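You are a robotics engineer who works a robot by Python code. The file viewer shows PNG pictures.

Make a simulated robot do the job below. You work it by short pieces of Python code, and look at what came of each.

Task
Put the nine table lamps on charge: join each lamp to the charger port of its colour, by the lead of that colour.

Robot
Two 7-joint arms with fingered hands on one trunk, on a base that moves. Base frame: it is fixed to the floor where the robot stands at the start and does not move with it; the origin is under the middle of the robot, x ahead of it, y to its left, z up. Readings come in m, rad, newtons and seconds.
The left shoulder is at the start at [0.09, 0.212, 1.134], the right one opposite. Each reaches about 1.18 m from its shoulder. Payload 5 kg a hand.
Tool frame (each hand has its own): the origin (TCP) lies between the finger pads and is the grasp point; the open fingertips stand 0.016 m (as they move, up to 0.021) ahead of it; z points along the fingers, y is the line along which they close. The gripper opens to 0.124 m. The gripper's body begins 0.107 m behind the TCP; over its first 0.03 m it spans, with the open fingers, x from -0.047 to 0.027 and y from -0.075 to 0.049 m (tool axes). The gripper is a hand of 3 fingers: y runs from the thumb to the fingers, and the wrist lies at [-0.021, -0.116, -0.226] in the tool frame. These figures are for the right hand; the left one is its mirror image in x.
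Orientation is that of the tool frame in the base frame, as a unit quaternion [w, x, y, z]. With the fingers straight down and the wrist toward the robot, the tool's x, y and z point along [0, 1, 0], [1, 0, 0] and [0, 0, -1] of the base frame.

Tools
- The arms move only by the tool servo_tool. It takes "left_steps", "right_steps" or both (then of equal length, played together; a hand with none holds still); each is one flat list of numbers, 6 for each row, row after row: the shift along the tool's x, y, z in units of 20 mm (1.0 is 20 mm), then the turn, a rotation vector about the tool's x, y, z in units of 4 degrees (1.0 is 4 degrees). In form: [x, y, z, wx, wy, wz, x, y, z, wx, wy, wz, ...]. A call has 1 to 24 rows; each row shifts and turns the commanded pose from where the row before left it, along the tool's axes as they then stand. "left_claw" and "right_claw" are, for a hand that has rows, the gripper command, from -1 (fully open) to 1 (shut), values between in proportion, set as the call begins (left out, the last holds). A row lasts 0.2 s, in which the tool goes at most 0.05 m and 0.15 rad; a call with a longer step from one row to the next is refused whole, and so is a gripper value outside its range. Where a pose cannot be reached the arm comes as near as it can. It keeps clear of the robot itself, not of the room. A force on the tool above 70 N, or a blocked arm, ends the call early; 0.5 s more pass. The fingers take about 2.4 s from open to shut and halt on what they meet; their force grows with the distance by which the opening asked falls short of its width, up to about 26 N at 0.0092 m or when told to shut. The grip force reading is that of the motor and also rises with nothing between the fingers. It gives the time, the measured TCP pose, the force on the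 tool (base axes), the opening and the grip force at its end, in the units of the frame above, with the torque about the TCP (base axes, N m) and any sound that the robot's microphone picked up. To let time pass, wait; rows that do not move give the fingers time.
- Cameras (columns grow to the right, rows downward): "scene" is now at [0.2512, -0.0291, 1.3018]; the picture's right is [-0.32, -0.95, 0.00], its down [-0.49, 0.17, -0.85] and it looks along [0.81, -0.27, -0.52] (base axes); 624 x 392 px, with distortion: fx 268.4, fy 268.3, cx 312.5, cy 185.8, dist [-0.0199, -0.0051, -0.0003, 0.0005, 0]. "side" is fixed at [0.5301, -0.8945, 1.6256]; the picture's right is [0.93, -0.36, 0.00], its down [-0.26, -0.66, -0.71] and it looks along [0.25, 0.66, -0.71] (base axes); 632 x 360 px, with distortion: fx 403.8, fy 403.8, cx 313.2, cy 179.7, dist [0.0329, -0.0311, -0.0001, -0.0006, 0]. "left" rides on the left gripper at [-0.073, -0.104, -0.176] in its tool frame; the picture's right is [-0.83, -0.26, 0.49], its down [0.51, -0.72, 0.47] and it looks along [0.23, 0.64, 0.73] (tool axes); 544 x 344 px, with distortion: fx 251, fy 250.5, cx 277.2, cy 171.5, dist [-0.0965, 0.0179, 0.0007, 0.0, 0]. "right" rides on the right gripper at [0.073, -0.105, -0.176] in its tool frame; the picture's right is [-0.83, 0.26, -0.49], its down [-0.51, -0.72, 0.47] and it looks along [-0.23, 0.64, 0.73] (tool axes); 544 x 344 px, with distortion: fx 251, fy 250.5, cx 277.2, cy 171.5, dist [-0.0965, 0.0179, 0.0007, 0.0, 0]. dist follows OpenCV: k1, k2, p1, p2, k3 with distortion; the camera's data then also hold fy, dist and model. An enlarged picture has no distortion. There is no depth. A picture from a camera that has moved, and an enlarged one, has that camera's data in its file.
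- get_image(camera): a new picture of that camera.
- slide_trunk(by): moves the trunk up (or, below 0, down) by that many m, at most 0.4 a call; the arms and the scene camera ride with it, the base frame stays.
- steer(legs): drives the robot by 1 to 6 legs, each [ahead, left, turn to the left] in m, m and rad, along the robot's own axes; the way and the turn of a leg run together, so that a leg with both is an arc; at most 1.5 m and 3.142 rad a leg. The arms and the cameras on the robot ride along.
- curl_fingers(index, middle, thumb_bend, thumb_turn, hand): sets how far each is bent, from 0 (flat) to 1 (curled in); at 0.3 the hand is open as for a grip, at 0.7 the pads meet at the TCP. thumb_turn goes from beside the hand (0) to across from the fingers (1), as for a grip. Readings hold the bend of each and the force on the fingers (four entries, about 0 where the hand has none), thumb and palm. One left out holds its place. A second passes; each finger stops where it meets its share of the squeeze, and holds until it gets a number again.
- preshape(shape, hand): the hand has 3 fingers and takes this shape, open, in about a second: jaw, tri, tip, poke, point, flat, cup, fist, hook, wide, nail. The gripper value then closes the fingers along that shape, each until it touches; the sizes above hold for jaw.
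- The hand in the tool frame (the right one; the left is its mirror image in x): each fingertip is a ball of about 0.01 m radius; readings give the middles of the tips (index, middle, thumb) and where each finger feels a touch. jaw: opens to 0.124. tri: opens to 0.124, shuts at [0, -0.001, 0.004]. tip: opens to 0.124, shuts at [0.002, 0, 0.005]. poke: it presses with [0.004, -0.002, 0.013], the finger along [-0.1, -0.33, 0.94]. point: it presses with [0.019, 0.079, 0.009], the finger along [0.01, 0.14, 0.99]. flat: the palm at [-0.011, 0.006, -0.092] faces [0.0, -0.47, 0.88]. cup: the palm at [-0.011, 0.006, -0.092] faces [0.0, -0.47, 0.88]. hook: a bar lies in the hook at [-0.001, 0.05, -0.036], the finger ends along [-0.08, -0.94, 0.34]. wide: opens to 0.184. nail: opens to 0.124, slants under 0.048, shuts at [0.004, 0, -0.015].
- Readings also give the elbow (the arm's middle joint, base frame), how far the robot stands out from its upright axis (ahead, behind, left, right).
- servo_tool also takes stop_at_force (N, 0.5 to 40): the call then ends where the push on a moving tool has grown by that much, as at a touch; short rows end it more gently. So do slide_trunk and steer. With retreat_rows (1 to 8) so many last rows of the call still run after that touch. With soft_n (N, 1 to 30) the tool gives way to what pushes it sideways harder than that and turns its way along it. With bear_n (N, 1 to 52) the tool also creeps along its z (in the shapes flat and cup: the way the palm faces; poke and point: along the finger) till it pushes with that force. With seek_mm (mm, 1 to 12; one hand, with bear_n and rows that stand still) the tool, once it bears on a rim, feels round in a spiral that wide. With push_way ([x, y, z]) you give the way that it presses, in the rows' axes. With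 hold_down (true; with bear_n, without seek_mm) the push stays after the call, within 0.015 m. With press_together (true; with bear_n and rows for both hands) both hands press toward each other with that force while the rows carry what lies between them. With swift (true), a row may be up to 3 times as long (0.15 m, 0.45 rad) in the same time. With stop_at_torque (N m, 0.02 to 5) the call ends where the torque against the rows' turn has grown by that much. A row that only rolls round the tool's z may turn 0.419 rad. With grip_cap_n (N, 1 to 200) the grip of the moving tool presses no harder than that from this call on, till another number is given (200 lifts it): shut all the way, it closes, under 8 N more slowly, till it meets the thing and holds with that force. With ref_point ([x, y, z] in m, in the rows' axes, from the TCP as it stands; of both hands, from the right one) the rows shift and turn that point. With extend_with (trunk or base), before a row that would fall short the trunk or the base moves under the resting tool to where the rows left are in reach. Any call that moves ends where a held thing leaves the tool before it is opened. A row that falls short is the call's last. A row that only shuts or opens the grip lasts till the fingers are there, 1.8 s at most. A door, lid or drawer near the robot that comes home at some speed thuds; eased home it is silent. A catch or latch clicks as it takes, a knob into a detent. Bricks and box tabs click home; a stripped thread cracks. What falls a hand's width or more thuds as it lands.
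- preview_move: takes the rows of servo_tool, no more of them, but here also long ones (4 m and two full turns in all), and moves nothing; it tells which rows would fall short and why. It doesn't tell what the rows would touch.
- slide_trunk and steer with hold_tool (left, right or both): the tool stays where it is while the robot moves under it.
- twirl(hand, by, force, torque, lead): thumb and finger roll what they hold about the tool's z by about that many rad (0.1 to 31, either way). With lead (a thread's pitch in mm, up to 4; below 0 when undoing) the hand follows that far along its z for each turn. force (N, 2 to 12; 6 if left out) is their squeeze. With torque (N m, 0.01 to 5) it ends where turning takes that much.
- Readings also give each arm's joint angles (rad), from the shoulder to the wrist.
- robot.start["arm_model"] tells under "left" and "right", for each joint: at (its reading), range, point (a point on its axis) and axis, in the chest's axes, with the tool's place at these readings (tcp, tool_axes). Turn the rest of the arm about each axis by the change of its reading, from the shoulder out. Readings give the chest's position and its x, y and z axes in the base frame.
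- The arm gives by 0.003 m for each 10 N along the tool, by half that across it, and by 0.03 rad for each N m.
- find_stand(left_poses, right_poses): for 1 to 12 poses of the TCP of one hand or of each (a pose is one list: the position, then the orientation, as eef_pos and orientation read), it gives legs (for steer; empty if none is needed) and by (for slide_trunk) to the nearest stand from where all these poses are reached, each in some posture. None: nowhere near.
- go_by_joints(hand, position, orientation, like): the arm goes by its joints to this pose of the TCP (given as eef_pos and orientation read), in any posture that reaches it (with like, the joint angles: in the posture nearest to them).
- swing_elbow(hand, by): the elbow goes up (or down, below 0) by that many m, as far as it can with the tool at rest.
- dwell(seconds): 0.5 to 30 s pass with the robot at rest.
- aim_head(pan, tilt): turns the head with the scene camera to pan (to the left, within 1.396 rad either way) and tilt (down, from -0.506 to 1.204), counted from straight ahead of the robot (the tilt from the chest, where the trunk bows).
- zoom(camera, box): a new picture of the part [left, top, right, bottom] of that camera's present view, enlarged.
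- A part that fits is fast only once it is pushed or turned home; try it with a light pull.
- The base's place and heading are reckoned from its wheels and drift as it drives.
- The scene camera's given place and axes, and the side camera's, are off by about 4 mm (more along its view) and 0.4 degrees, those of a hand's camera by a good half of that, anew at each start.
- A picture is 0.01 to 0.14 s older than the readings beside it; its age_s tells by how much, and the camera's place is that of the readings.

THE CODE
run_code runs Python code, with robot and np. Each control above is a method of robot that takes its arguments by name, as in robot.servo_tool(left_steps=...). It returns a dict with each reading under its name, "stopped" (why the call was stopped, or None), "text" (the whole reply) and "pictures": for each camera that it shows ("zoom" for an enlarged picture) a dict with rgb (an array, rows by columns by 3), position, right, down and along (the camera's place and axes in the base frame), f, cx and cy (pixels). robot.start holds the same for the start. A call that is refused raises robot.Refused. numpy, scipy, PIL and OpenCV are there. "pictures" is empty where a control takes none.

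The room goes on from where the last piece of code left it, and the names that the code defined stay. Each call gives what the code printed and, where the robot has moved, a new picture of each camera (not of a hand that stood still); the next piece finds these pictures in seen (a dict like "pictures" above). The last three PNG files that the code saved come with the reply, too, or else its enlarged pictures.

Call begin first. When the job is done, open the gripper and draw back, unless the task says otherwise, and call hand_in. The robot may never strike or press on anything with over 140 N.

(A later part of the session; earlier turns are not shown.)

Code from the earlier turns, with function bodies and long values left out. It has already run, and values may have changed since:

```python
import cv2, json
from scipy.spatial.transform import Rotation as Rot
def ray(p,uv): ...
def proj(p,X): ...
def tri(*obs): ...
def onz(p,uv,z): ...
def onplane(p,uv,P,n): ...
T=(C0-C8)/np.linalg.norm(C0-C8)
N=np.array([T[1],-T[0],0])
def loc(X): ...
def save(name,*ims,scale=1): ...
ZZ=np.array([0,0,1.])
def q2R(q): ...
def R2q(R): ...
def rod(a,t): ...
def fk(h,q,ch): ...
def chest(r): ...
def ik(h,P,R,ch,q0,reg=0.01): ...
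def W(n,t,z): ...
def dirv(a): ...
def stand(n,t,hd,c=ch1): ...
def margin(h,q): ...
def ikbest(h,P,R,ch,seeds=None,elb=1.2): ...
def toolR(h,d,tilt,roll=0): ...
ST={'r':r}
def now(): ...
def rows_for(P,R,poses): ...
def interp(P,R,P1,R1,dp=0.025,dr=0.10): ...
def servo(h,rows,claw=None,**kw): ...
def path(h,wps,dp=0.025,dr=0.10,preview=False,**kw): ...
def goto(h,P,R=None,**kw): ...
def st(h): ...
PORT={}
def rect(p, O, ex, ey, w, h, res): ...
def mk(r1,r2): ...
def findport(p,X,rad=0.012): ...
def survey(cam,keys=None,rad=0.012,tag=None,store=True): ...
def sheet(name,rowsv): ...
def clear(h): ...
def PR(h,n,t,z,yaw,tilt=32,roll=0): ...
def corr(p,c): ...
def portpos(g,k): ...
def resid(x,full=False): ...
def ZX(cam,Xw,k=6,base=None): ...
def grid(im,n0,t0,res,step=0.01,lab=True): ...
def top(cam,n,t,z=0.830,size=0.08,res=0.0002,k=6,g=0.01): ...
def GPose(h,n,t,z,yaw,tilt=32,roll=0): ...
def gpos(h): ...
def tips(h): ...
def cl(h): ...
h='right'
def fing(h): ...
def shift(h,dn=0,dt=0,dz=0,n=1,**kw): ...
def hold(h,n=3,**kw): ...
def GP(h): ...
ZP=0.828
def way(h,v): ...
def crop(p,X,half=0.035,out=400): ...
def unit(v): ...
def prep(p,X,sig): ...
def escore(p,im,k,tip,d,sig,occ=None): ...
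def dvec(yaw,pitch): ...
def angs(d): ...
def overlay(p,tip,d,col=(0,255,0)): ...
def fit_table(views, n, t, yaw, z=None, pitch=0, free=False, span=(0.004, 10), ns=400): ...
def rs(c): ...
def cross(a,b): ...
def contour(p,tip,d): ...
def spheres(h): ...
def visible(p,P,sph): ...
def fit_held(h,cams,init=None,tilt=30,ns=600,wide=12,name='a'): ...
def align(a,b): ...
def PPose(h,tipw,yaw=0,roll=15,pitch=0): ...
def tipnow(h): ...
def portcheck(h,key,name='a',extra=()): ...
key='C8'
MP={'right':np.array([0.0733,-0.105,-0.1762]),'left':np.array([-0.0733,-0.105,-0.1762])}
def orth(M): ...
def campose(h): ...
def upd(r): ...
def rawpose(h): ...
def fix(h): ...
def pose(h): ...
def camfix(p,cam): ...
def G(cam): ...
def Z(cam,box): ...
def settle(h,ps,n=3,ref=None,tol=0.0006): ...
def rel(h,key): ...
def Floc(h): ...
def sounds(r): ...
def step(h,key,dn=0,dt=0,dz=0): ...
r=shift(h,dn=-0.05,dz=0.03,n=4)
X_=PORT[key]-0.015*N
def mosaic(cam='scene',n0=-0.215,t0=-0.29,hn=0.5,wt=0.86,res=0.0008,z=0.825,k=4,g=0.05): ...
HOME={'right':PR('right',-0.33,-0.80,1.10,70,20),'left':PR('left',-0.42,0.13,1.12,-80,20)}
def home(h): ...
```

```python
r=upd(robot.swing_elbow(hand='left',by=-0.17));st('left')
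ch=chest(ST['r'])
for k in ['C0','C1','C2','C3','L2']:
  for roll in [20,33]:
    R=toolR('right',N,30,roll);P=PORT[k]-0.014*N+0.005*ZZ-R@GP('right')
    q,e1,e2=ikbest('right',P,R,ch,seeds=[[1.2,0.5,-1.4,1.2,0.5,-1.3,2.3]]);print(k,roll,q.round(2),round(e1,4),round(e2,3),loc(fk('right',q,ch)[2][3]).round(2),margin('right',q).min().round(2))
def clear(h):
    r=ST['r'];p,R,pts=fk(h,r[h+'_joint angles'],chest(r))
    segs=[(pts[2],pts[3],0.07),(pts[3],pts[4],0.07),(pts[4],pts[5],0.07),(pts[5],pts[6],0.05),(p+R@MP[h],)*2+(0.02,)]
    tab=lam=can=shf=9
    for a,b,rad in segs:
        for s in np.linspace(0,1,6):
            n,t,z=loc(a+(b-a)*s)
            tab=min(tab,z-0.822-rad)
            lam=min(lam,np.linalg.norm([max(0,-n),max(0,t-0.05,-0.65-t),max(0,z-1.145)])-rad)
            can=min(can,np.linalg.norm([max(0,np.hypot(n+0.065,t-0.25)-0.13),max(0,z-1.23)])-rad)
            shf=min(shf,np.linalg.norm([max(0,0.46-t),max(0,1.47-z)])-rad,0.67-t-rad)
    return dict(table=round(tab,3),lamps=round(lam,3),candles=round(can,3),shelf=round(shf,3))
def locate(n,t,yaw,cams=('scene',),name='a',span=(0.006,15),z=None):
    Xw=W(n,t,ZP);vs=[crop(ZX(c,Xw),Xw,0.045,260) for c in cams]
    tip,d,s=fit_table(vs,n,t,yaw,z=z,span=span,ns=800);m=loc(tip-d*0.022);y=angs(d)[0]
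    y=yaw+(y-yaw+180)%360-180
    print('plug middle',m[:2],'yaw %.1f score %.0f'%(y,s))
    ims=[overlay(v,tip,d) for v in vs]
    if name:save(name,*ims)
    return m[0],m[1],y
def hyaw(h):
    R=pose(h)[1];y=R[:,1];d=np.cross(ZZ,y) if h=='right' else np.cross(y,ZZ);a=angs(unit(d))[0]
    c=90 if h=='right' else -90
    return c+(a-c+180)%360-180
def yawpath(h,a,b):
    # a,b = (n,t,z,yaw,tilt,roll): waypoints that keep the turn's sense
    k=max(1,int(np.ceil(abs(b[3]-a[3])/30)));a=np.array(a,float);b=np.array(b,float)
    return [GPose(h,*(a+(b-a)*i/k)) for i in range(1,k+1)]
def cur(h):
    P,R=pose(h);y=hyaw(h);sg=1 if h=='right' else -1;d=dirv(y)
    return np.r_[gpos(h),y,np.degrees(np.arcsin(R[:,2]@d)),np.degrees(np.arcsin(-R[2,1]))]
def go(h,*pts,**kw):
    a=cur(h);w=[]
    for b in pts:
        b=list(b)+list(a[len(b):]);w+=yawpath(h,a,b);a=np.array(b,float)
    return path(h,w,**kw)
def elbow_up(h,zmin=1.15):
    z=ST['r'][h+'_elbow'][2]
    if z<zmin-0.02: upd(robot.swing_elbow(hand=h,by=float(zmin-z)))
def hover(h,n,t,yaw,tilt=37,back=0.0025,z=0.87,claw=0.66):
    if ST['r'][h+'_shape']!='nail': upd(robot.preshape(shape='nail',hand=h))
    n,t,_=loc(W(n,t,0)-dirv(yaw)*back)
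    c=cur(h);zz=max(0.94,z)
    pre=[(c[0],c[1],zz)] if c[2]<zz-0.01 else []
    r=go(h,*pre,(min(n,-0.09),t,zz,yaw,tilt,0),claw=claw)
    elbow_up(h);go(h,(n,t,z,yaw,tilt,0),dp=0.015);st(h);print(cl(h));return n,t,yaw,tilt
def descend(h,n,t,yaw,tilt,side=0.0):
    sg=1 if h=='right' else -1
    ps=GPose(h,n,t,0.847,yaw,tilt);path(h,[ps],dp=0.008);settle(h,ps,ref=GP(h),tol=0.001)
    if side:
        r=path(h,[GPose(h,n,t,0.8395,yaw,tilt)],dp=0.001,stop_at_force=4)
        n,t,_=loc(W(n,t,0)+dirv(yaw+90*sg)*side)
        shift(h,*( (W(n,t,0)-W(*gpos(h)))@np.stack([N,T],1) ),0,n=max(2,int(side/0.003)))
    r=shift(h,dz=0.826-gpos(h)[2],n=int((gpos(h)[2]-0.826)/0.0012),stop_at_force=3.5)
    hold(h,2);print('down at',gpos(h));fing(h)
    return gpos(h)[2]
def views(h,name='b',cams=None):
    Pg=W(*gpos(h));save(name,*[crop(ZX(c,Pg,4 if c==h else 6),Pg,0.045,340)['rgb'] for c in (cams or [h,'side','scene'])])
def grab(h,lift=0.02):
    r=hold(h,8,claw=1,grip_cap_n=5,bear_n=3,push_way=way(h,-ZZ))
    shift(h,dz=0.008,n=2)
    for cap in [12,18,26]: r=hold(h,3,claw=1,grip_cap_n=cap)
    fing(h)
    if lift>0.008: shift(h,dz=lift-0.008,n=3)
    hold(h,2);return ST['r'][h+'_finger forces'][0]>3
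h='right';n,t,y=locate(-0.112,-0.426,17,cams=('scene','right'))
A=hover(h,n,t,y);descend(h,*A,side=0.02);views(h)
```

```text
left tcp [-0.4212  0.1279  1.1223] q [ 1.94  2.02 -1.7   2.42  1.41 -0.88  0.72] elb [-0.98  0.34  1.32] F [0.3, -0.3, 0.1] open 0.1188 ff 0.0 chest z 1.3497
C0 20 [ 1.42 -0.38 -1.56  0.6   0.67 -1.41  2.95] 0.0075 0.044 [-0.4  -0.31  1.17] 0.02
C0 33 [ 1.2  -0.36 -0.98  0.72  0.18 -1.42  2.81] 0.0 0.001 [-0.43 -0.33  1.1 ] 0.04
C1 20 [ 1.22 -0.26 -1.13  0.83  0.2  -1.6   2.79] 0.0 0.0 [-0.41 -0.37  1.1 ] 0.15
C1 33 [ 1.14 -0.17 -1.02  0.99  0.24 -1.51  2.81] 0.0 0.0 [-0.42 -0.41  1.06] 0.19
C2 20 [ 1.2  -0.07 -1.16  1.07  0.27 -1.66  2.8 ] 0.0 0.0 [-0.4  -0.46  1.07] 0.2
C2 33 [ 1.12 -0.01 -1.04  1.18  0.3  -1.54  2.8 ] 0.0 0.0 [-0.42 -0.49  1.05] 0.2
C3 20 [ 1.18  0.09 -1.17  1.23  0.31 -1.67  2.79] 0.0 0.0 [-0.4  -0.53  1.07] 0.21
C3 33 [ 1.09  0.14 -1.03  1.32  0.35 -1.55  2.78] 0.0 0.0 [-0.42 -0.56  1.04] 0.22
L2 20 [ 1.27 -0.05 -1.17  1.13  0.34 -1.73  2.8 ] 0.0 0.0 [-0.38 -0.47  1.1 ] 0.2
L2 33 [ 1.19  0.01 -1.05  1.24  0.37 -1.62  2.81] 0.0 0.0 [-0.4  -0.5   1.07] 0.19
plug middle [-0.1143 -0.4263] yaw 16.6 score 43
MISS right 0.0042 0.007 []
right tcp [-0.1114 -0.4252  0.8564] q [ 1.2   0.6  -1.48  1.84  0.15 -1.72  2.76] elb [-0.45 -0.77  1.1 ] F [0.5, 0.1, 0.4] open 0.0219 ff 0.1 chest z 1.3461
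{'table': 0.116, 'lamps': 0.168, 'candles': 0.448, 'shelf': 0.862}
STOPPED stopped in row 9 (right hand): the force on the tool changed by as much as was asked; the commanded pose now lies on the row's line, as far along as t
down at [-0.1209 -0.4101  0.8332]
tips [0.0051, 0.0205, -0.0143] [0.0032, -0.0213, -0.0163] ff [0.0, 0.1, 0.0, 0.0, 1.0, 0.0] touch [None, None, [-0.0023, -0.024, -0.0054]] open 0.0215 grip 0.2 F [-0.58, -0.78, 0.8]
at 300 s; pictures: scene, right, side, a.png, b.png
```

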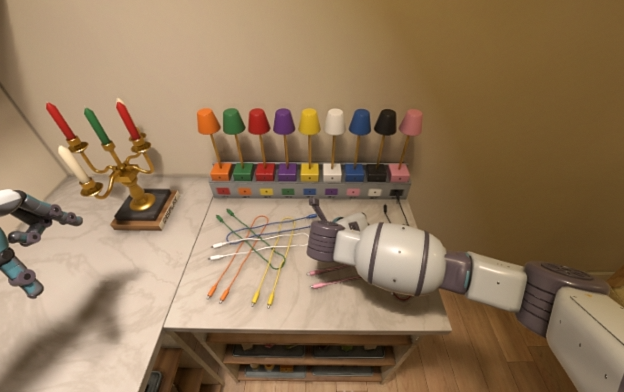

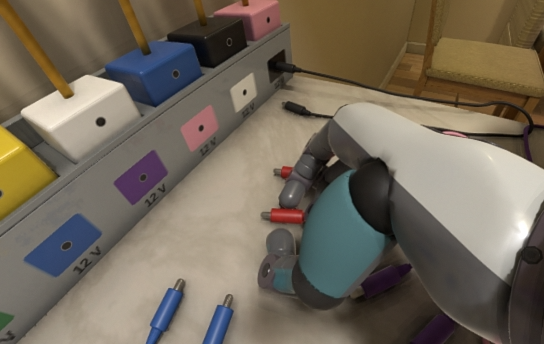

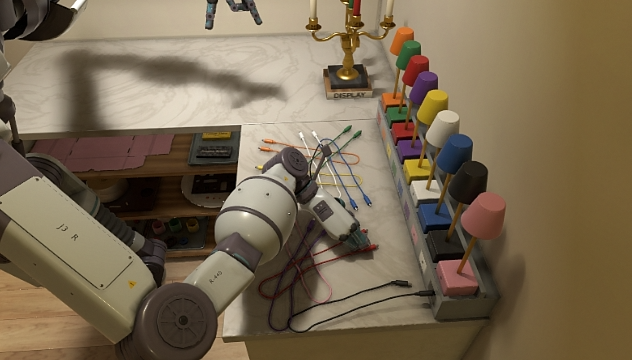

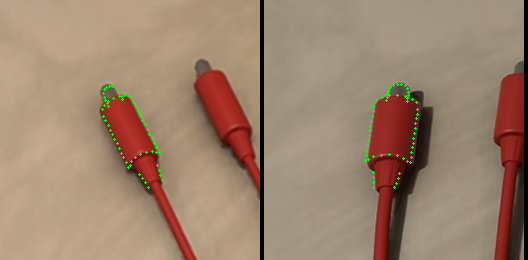

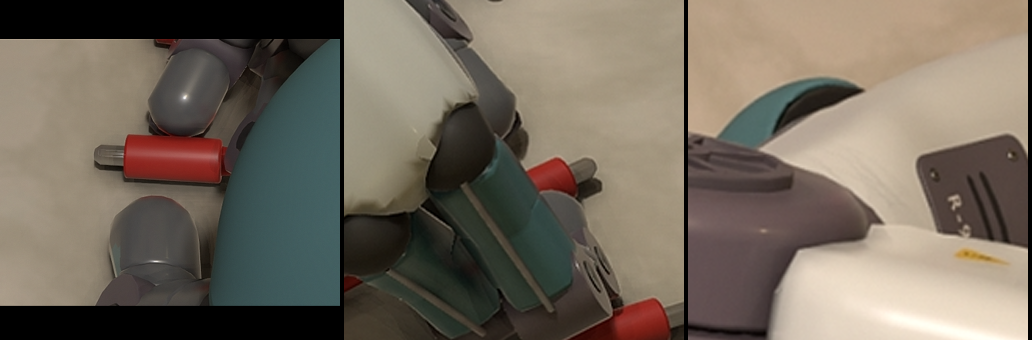

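```python
ok=grab(h,0.03);print(ok);views(h,'a',[h,'side'])
if ok:
    go(h,(-0.12,-0.40,0.90,30,37,0),(-0.12,-0.33,0.95,60,37,0),dp=0.008,dr=0.05);hold(h);fing(h)
    save('b',Z('side',[230,170,470,345])['rgb'],ZX('left',W(-0.25,-0.47,0.84),3)['rgb'],ZX('scene',W(-0.25,-0.47,0.84),3)['rgb'])
```

```text
tips [0.0058, 0.0095, -0.0144] [0.0031, -0.0148, -0.016] ff [10.2, 0.1, 0.1, 0.0, 10.0, 0.0] touch [[0.0032, 0.0034, -0.0081], None, [0.0053, -0.0074, -0.0072]] open 0.0027 grip 11.5 F [0.07, -0.05, -0.33]
True
tips [0.0058, 0.0095, -0.0144] [0.0031, -0.0148, -0.016] ff [11.1, 0.0, 0.0, 0.0, 10.2, 0.0] touch [[0.0035, 0.0027, -0.0068], None, [0.0051, -0.0079, -0.0087]] open 0.0026 grip 11.7 F [-0.3, -0.09, -0.63]
at 313 s; pictures: scene, right, side, a.png, b.png
```

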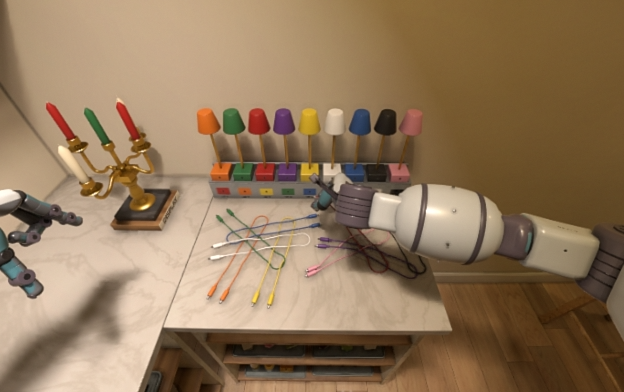

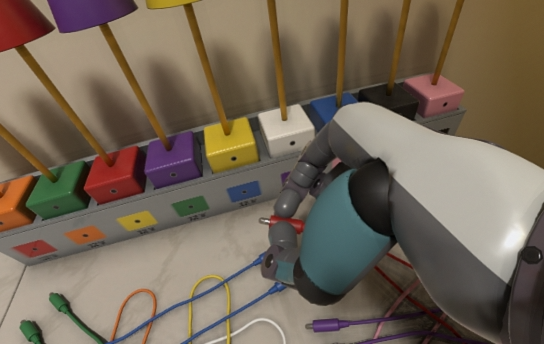

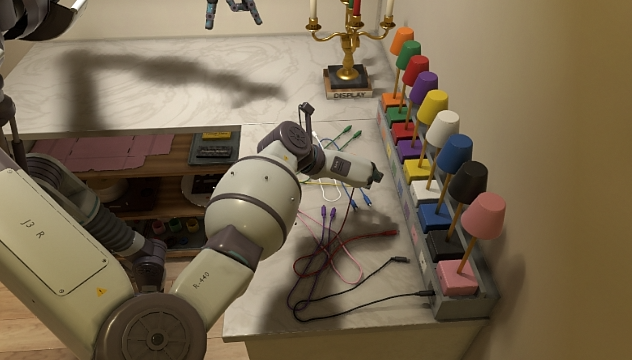

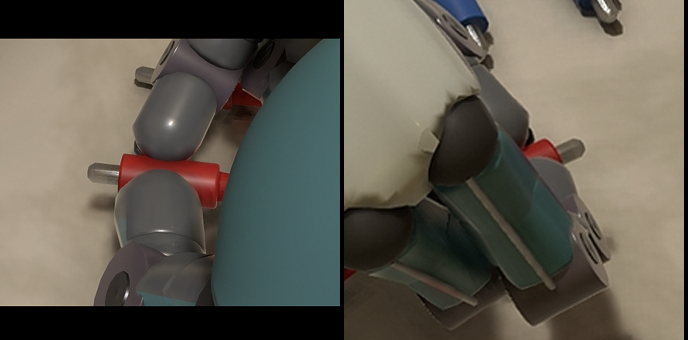

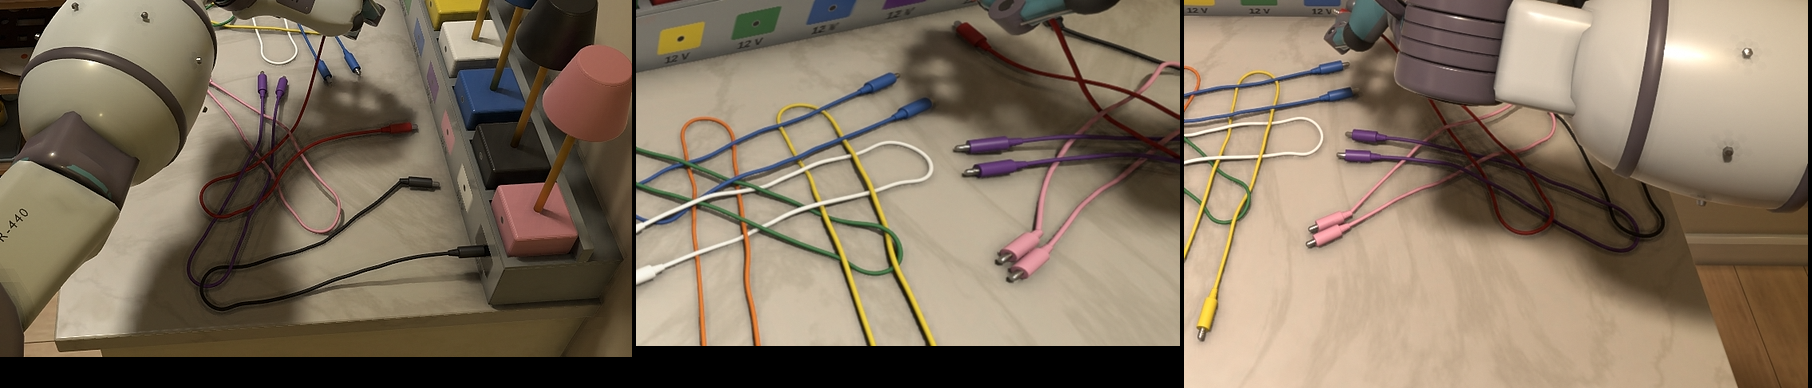

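```python
def putdown(h,n,t,yaw,tilt=None,zf=0.836):
    c=cur(h);tilt=c[4] if tilt is None else tilt
    go(h,(n,t,0.87,yaw,tilt,0),dp=0.01,dr=0.06);go(h,(n,t,0.845,yaw,tilt,0),dp=0.008)
    shift(h,dz=zf-gpos(h)[2],n=6,stop_at_force=3);r=hold(h,6,claw=0.66);print('put',gpos(h),sounds(r))
    shift(h,dz=0.05,n=5)
putdown(h,-0.13,-0.40,25);home(h);save('m',mosaic(n0=-0.21,t0=-0.47,hn=0.46,wt=0.46,res=0.0005,k=6))
```

```text
put [-0.1289 -0.4002  0.8365] []
MISS right 0.0046 0.007 []
at 327 s; pictures: scene, right, side, m.png
```

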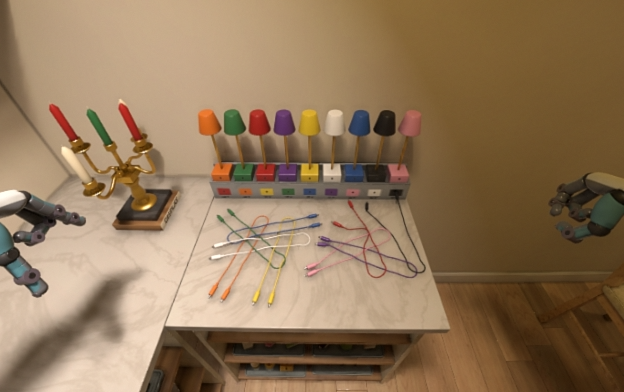

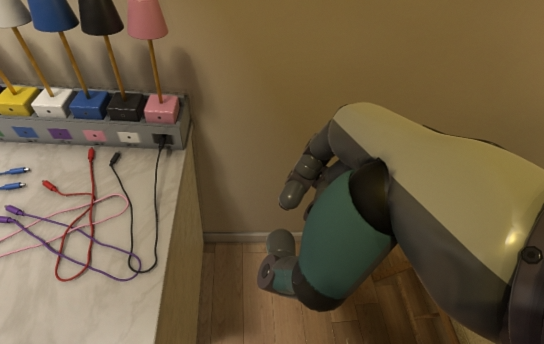

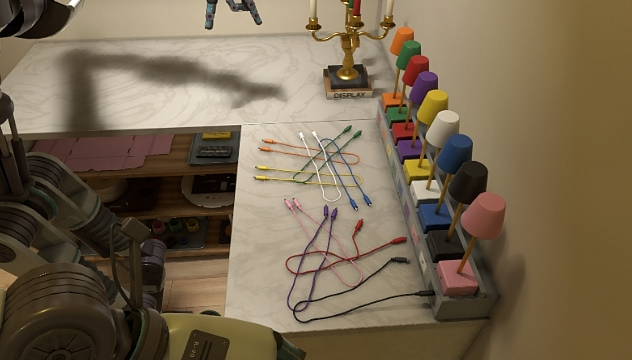

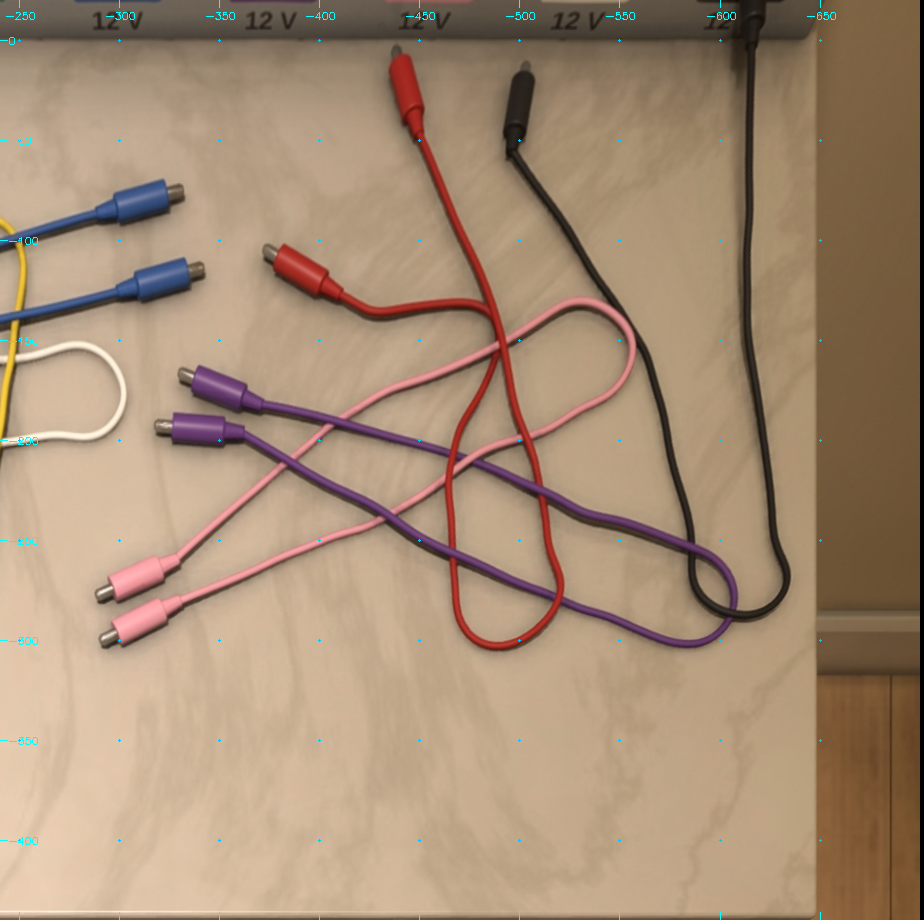

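```python
h='left';upd(robot.preshape(shape='nail',hand=h));hold(h,3,claw=0.7)
go(h,(-0.36,-0.2,1.02,-90,10,0),(-0.303,-0.491,0.92,-90,8,0));elbow_up(h);st(h);print(cl(h))
go(h,(-0.303,-0.491,0.87,-90,8,0));hold(h,2)
save('a',top(h,-0.29,-0.49,0.8235,size=0.1,res=0.00025,k=3))
descend(h,-0.3028,-0.491,-90,8);views(h,'b',[h,'right','side'])
```

```text
MISS left 0.5742 0.218 ['left hand out of reach, approached as far as the arm can: row 1 (row 1: joint 4 at its end (1 is at the shoulder); short by 0.013 m and 0.0 rad)']
left tcp [-0.3991  0.0449  1.0919] q [ 1.92  1.83 -1.81  2.5   1.11 -0.88  1.04] elb [-0.89  0.37  1.33] F [-0.8, 0.7, -0.1] open 0.0186 ff 0.0 chest z 1.3535
{'table': 0.386, 'lamps': 0.457, 'candles': 0.269, 'shelf': 0.098}
MISS left 0.5871 0.218 ['left hand out of reach, approached as far as the arm can: row 1 (row 1: joint 4 at its end (1 is at the shoulder); short by 0.02 m and 0.0 rad)']
MISS left 0.5597 0.204 ['left hand out of reach, approached as far as the arm can: row 3 (row 3: joint 4 at its end (1 is at the shoulder); short by 0.008 m and 0.0 rad)']
Traceback (most recent call last):
  File "code48", line 6, in <module>
    descend(h,-0.3028,-0.491,-90,8);views(h,'b',[h,'right','side'])
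    ~~~~~~~^^^^^^^^^^^^^^^^^^^^^^^^
  File "code45", line 56, in descend
    ps=GPose(h,n,t,0.847,yaw,tilt);path(h,[ps],dp=0.008);settle(h,ps,ref=GP(h),tol=0.001)
                                                         ~~~~~~^^^^^^^^^^^^^^^^^^^^^^^^^^
  File "code40", line 24, in settle
    servo(h,[np.r_[R.T@e*(0.9 if i==0 else 0.7)/0.02,0,0,0]])
    ~~~~~^^^^^^^^^^^^^^^^^^^^^^^^^^^^^^^^^^^^^^^^^^^^^^^^^^^^
  File "code13", line 21, in servo
    a.update(kw);return upd(robot.servo_tool(**a))
                            ~~~~~~~~~~~~~~~~^^^^^
Refused: row 1 steps farther than a row can; nothing moved
at 339 s; pictures: scene, left, side, a.png
```

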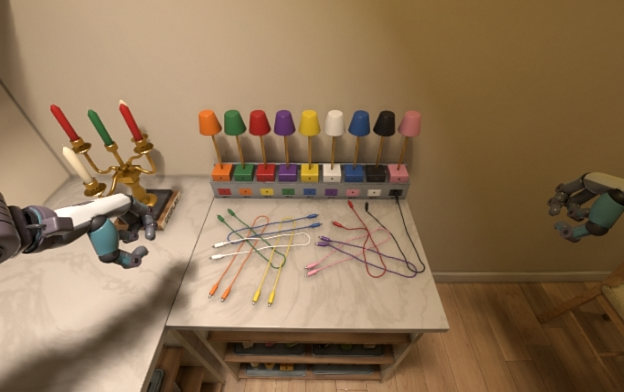

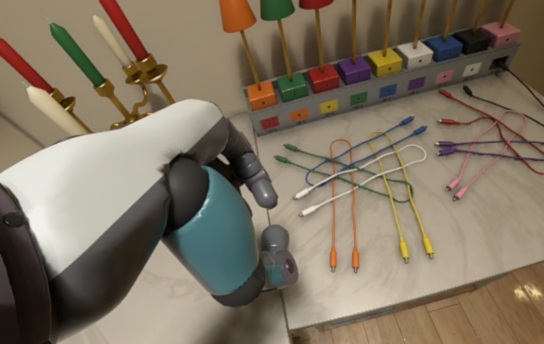

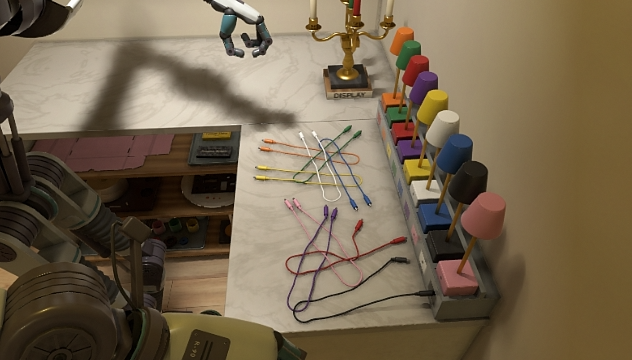

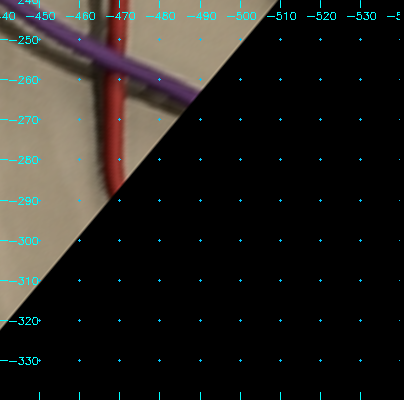

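```python
class Abort(Exception):pass
def path(h,wps,dp=0.025,dr=0.10,preview=False,**kw):
    P,R=pose(h);poses=[];p,q=P,R
    for P1,R1 in wps:
        if R1 is None:R1=q
        poses+=interp(p,q,np.array(P1,float),R1,dp,dr);p,q=np.array(P1,float),R1
    if preview:
        rows=rows_for(P,R,poses[::max(1,int(np.ceil(len(poses)/23)))][:23]+[poses[-1]])
        return robot.preview_move(**{h+'_steps':[float(x) for x in np.ravel(rows)]})['text']
    rows=rows_for(P,R,poses)
    for i in range(0,len(rows),24):
        r=servo(h,rows[i:i+24],**kw)
        if sounds(r):print(sounds(r))
        if r['stopped']:
            print('STOPPED:',r['stopped'][:110])
            if 'stop_at_force' in kw and 'as much as was asked' in r['stopped']:return r
            raise Abort(r['stopped'])
        bad=[l for l in r['text'].split('\n') if 'out of reach' in l]
        if bad and np.linalg.norm(pose(h)[0]-poses[min(i+24,len(poses))-1][0])>0.008: raise Abort(bad[0])
    Pn,Rn=pose(h);e=np.linalg.norm(Pn-p);er=np.linalg.norm(Rot.from_matrix(Rn.T@q).as_rotvec())
    if e>0.006 or er>0.03: print('MISS',h,round(e,4),round(er,3),bad)
    if e>0.015 or er>0.1: raise Abort('miss')
    return r
HOME['left']=PR('left',-0.36,0.06,1.06,-80,20)
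go(h,(-0.31,0.02,1.02,-85,15,0),(-0.29,-0.2,0.97,-90,10,0),(-0.303,-0.491,0.92,-90,8,0));elbow_up(h);st(h);print(cl(h))
go(h,(-0.303,-0.491,0.87,-90,8,0));hold(h,2)
save('a',top('right',-0.29,-0.49,0.8235,size=0.1,res=0.00025,k=6),top(h,-0.29,-0.49,0.8235,size=0.1,res=0.00025,k=3))
descend(h,-0.3028,-0.491,-90,8);views(h,'b',[h,'right','side'])
```

```text
left tcp [-0.3049 -0.4879  0.9027] q [ 1.56  0.26 -1.84  2.02  0.54 -1.47  1.96] elb [-0.34 -0.01  1.22] F [0.0, -0.3, 0.1] open 0.0186 ff 0.0 chest z 1.3514
{'table': 0.208, 'lamps': 0.278, 'candles': 0.182, 'shelf': 0.463}
STOPPED stopped in row 17 (left hand): the force on the tool changed by as much as was asked; the commanded pose now lies on the row's line, as far along as t
down at [-0.3048 -0.4902  0.8295]
tips [-0.0053, 0.0197, -0.0144] [-0.0031, -0.0199, -0.0159] ff [0.1, 0.0, 0.1, 0.0, 1.4, 0.1] touch [None, None, [0.0026, -0.0123, -0.0059]] open 0.0188 grip 0.1 F [-0.25, 0.08, 1.96]
at 354 s; pictures: scene, left, side, a.png, b.png
```

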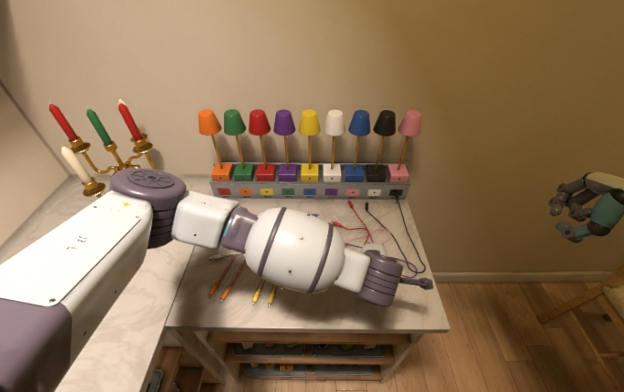

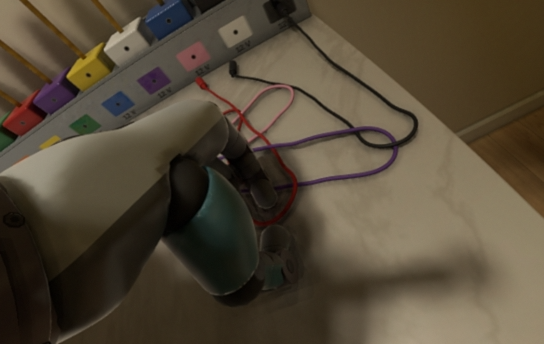

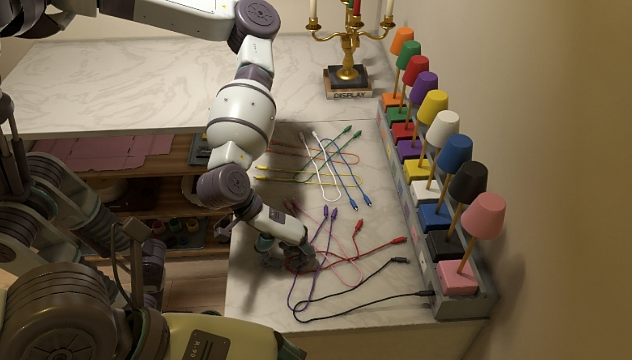

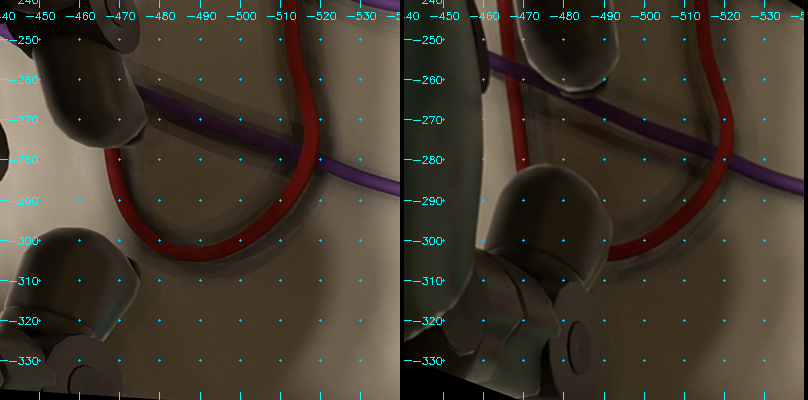

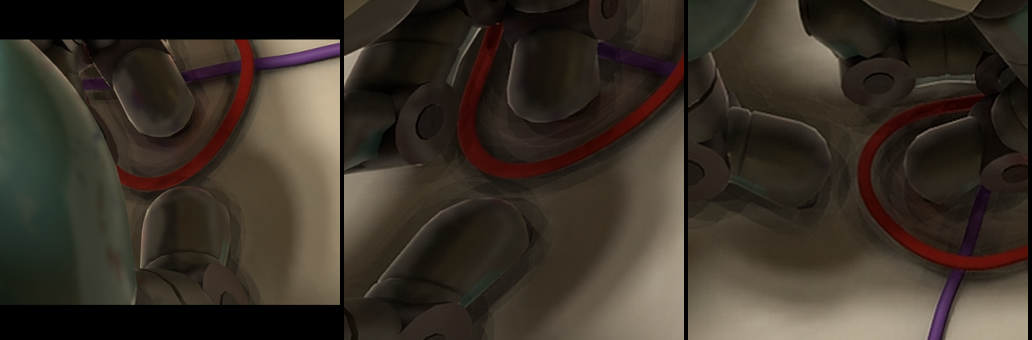

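```python
r=hold(h,8,claw=1,grip_cap_n=8,bear_n=3,push_way=way(h,-ZZ));fing(h)
shift(h,dz=0.012,n=3);hold(h,3);fing(h);views(h,'b',[h,'right','side'])
```

```text
tips [-0.0059, 0.0076, -0.0136] [-0.0035, -0.0101, -0.0163] ff [0.9, 0.1, 0.1, 0.0, 0.8, 0.1] touch [[-0.0049, 0.0057, -0.0052], None, [0.0028, -0.0021, -0.0055]] open 0.0 grip 7.8 F [0.18, -0.18, 3.17]
tips [-0.0069, 0.0069, -0.0137] [-0.0035, -0.0101, -0.0163] ff [0.1, 0.0, 0.0, 0.0, 0.0, 0.0] touch None open 0.0 grip 3.5 F [0.4, 0.13, -0.26]
at 358 s; pictures: scene, left, side, b.png
```

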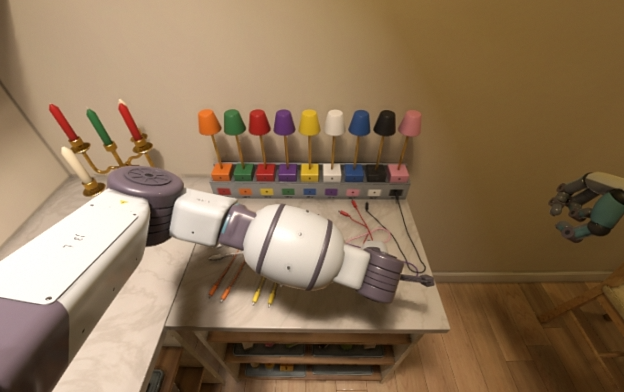

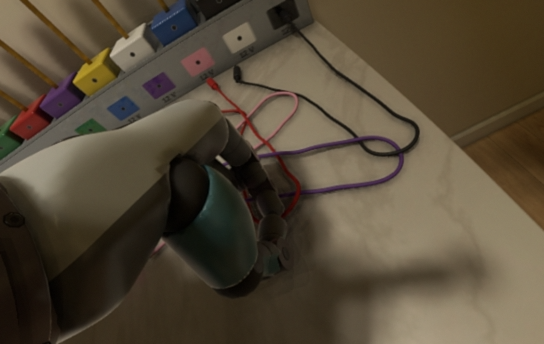

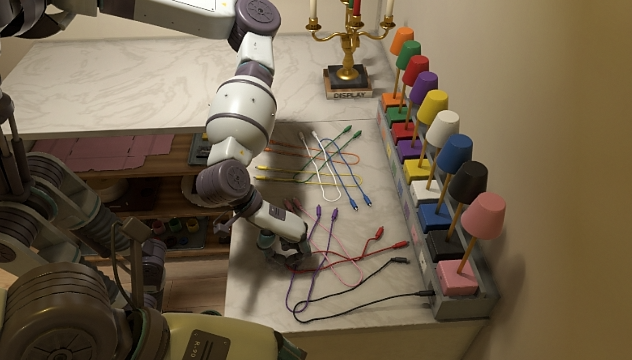

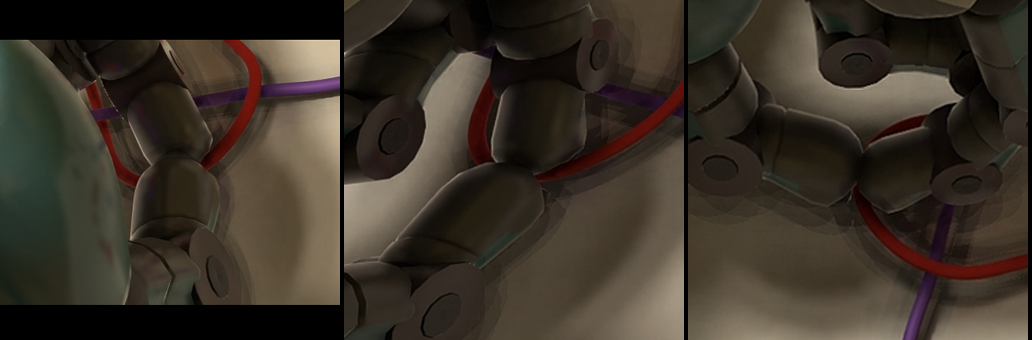

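```python
r=hold(h,4,claw=1,grip_cap_n=26);fing(h)
shift(h,dz=0.02,n=4);hold(h,3);fing(h);views(h,'b',[h,'right','side'])
```

```text
tips [-0.0087, 0.0075, -0.0145] [-0.0034, -0.0101, -0.0161] ff [0.0, 0.0, 0.0, 0.1, 0.1, 0.1] touch None open 0.0 grip 11.7 F [-0.07, 0.12, -0.01]
tips [-0.0087, 0.0075, -0.0145] [-0.0034, -0.0101, -0.0161] ff [0.1, 0.1, 0.1, 0.0, 0.0, 0.0] touch None open 0.0 grip 11.9 F [-0.13, 0.14, 0.04]
at 361 s; pictures: scene, left, side, b.png
```

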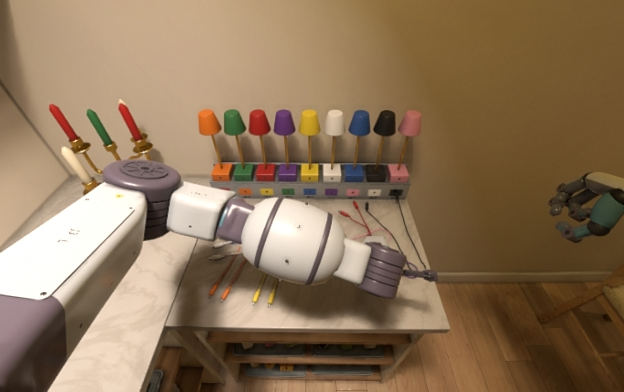

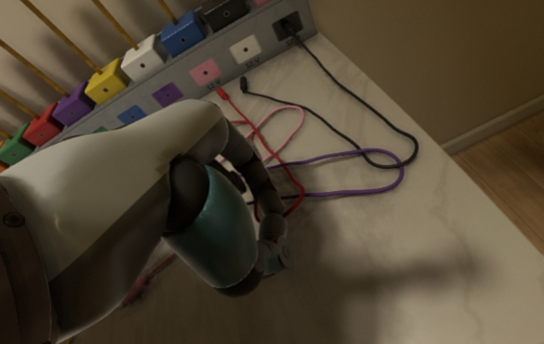

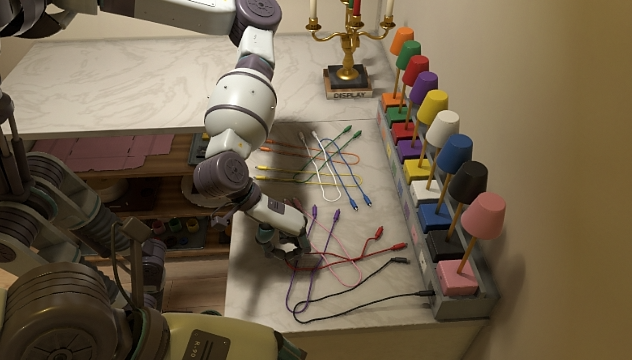

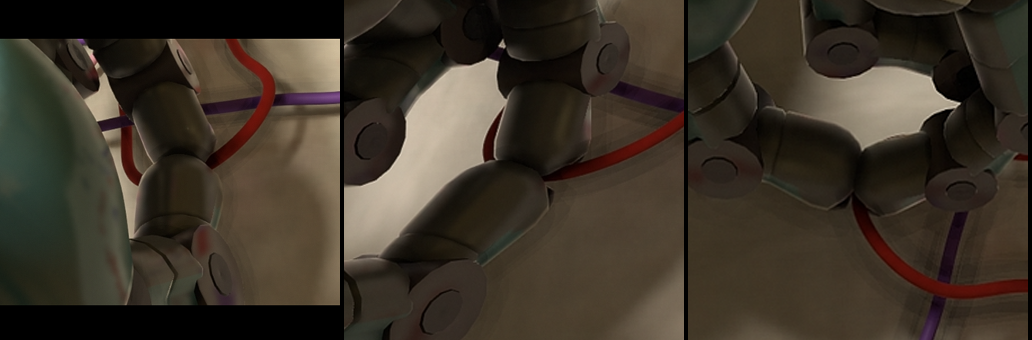

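```python
go('left',(-0.312,-0.485,0.86,-95,32,0),dp=0.008,dr=0.05);hold('left',2);st('left')
upd(robot.preshape(shape='tip',hand='right'));hold('right',3,claw=-1);fing('right')
save('m',mosaic('side',n0=-0.21,t0=-0.50,hn=0.36,wt=0.36,res=0.0006,k=4),mosaic('right',n0=-0.21,t0=-0.50,hn=0.36,wt=0.36,res=0.0006,k=3))
```

```text
left tcp [-0.3124 -0.4891  0.8453] q [ 1.36  0.47 -1.84  2.01  0.17 -0.98  2.11] elb [-0.41  0.09  1.14] F [-0.1, -0.6, 0.8] open 0.0 ff 12.0 chest z 1.3514
tips [0.0001, 0.0705, 0.0028] [-0.0004, -0.0727, 0.0017] ff [0.0, 0.0, 0.1, 0.0, 0.0, 0.0] touch None open 0.1172 grip 0.0 F [-0.14, 0.13, -0.34]
at 366 s; pictures: scene, right, left, side, m.png
```

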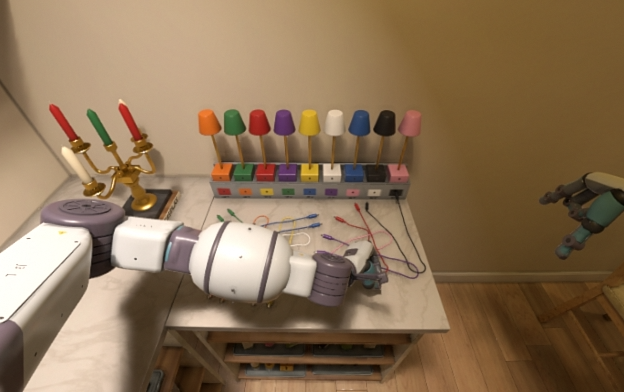

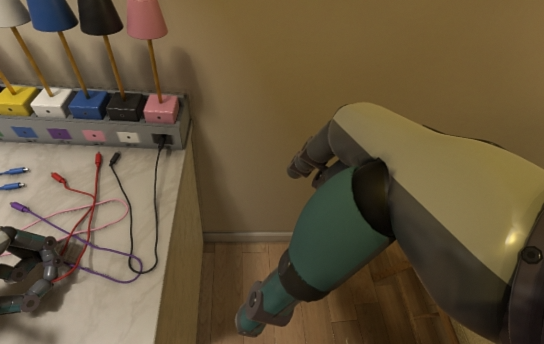

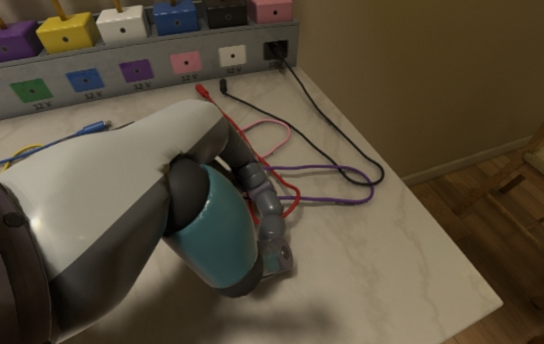

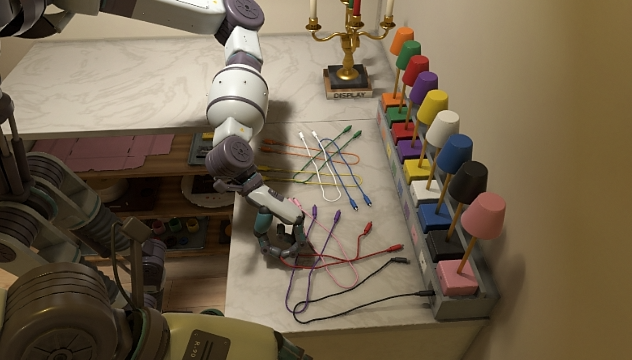

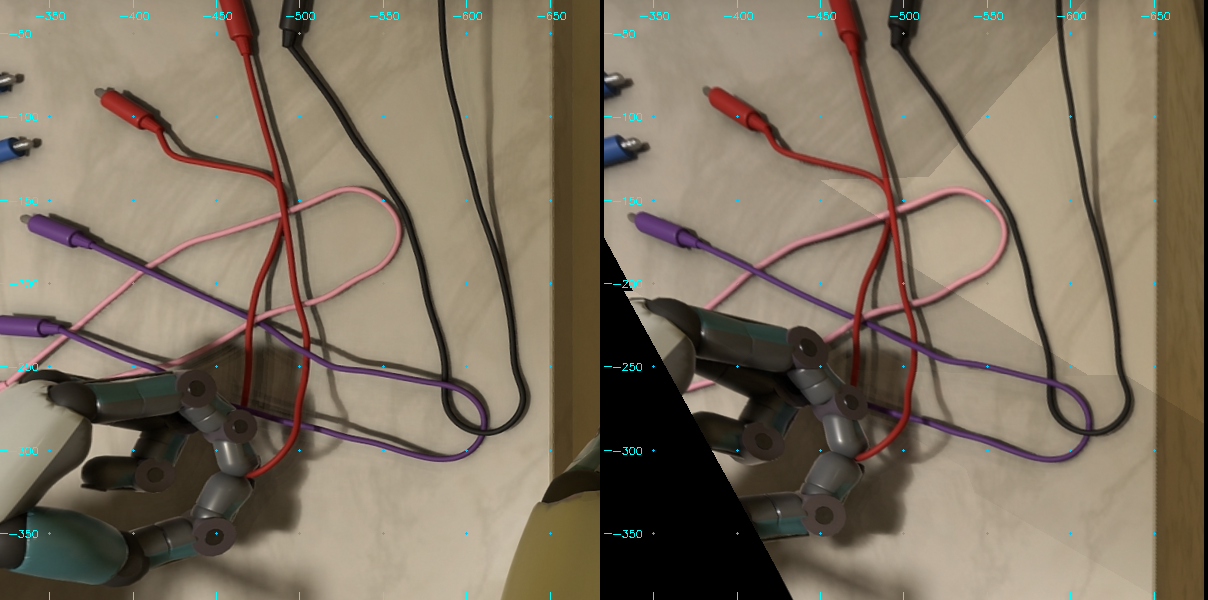

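```python
def pegpose(h,th,ix,z,tilt):
    ft=np.array(ST['r'][h+'_fingertips']);a=W(*th,0);b=W(*ix,0);yv=unit(b-a)
    d=np.cross(ZZ,yv) if h=='right' else np.cross(yv,ZZ)
    R=toolR(h,d,tilt);R=align(unit(R@(ft[0]-ft[2])),yv)@R
    return ((a+b)/2+z*ZZ-R@((ft[0]+ft[2])/2),R)
def setgap(h,dist):
    c=1-2*(dist-0.022)/0.124
    for i in range(2):
        hold(h,5,claw=float(np.clip(c,-1,1)));ft=np.array(ST['r'][h+'_fingertips']);e=np.linalg.norm(ft[0]-ft[2])-dist
        if abs(e)<0.003:break
        c+=2*e/0.124
def pegs(h,th,ix,tilt=30,pre=None,force=5):
    setgap(h,np.linalg.norm(np.array(th)-ix))
    path(h,(pre or [])+[pegpose(h,th,ix,0.93,tilt)]);st(h);print(cl(h))
    ps=pegpose(h,th,ix,0.85,tilt);path(h,[ps],dp=0.012);settle(h,ps,n=2,ref=np.zeros(3),tol=0.0012)
    shift(h,dz=-0.025,n=18,stop_at_force=force);hold(h,2);print([x.round(4) for x in tips(h)[::2]]);fing(h)
pegs('right',(-0.281,-0.570),(-0.168,-0.540),30,pre=[PR('right',-0.25,-0.68,1.0,100,30)])
```

```text
right tcp [-0.2238 -0.5569  0.9341] q [ 1.13  1.26 -1.29  1.97  1.38 -0.49  0.56] elb [-0.64 -0.97  1.24] F [0.1, -0.4, 0.4] open 0.0929 ff 0.1 chest z 1.3513
{'table': 0.207, 'lamps': 0.231, 'candles': 0.746, 'shelf': 1.065}
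STOPPED stopped in row 16 (right hand): the force on the tool changed by as much as was asked; the commanded pose now lies on the row's line, as far along as 
[array([-0.1686, -0.5398,  0.8337]), array([-0.2798, -0.5684,  0.8327])]
tips [0.0009, 0.0565, 0.0048] [-0.0004, -0.0583, 0.0038] ff [0.0, 0.0, 0.0, 0.2, 1.6, 0.1] touch [None, None, [-0.0081, -0.0646, 0.0152]] open 0.0939 grip 0.0 F [0.28, 0.23, 0.85]
at 380 s; pictures: scene, right, side
```

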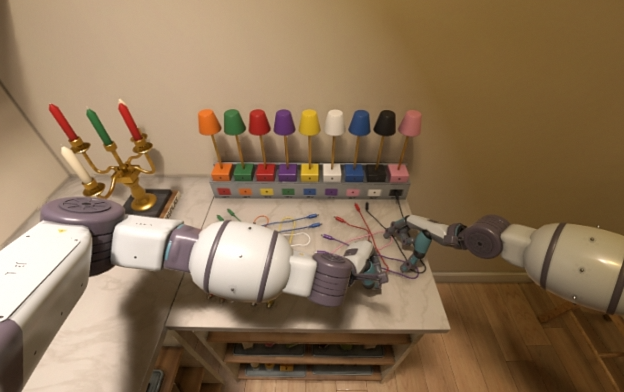

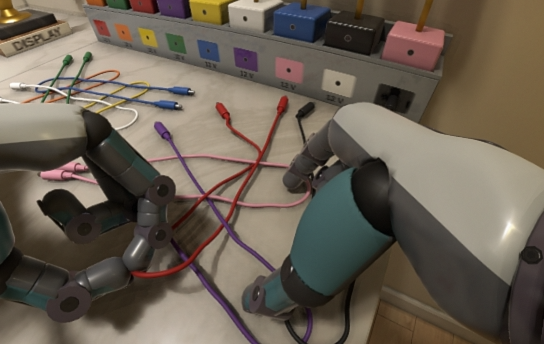

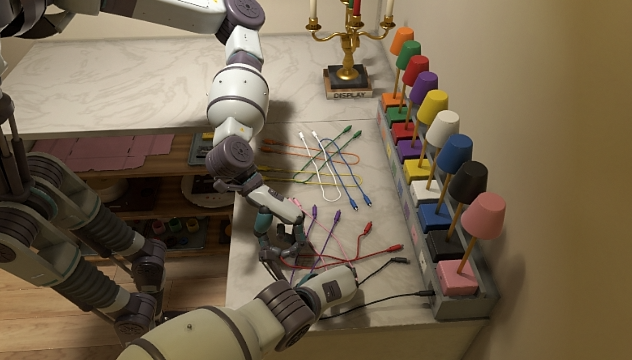

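```python
shift('right',dz=-0.003,n=3);hold('right',2);fing('right')
h='left';ims=[]
for p_ in [(-0.35,-0.43,0.865),(-0.385,-0.36,0.87),(-0.40,-0.29,0.88)]:
    r=go(h,p_,dp=0.006,stop_at_force=4);hold(h,2);print(gpos(h),Floc(h),ST['r']['left_finger forces'])
    ims.append(Z('right',[0,70,340,344])['rgb'])
    if r['stopped']:break
save('a',*ims)
```

```text
tips [0.0009, 0.0565, 0.0048] [0.0017, -0.058, 0.004] ff [0.0, 0.0, 0.0, 0.0, 7.4, 0.0] touch [None, None, [-0.0071, -0.0647, 0.0139]] open 0.0945 grip 0.0 F [1.38, -0.62, 7.32]
[-0.3503 -0.429   0.8658] [ 0.2  0.  -0.2] [0.1, 0.0, 0.0, 0.0, 0.0, 0.1]
[-0.3853 -0.3623  0.869 ] [ 0.8 -0.1  0.2] [0.0, 0.0, 0.1, 0.1, 0.0, 0.0]
[-0.3984 -0.2889  0.8789] [ 0.4 -0.2 -0.1] [0.1, 0.0, 0.0, 0.0, 0.1, 0.0]
at 394 s; pictures: scene, left, side, a.png
```

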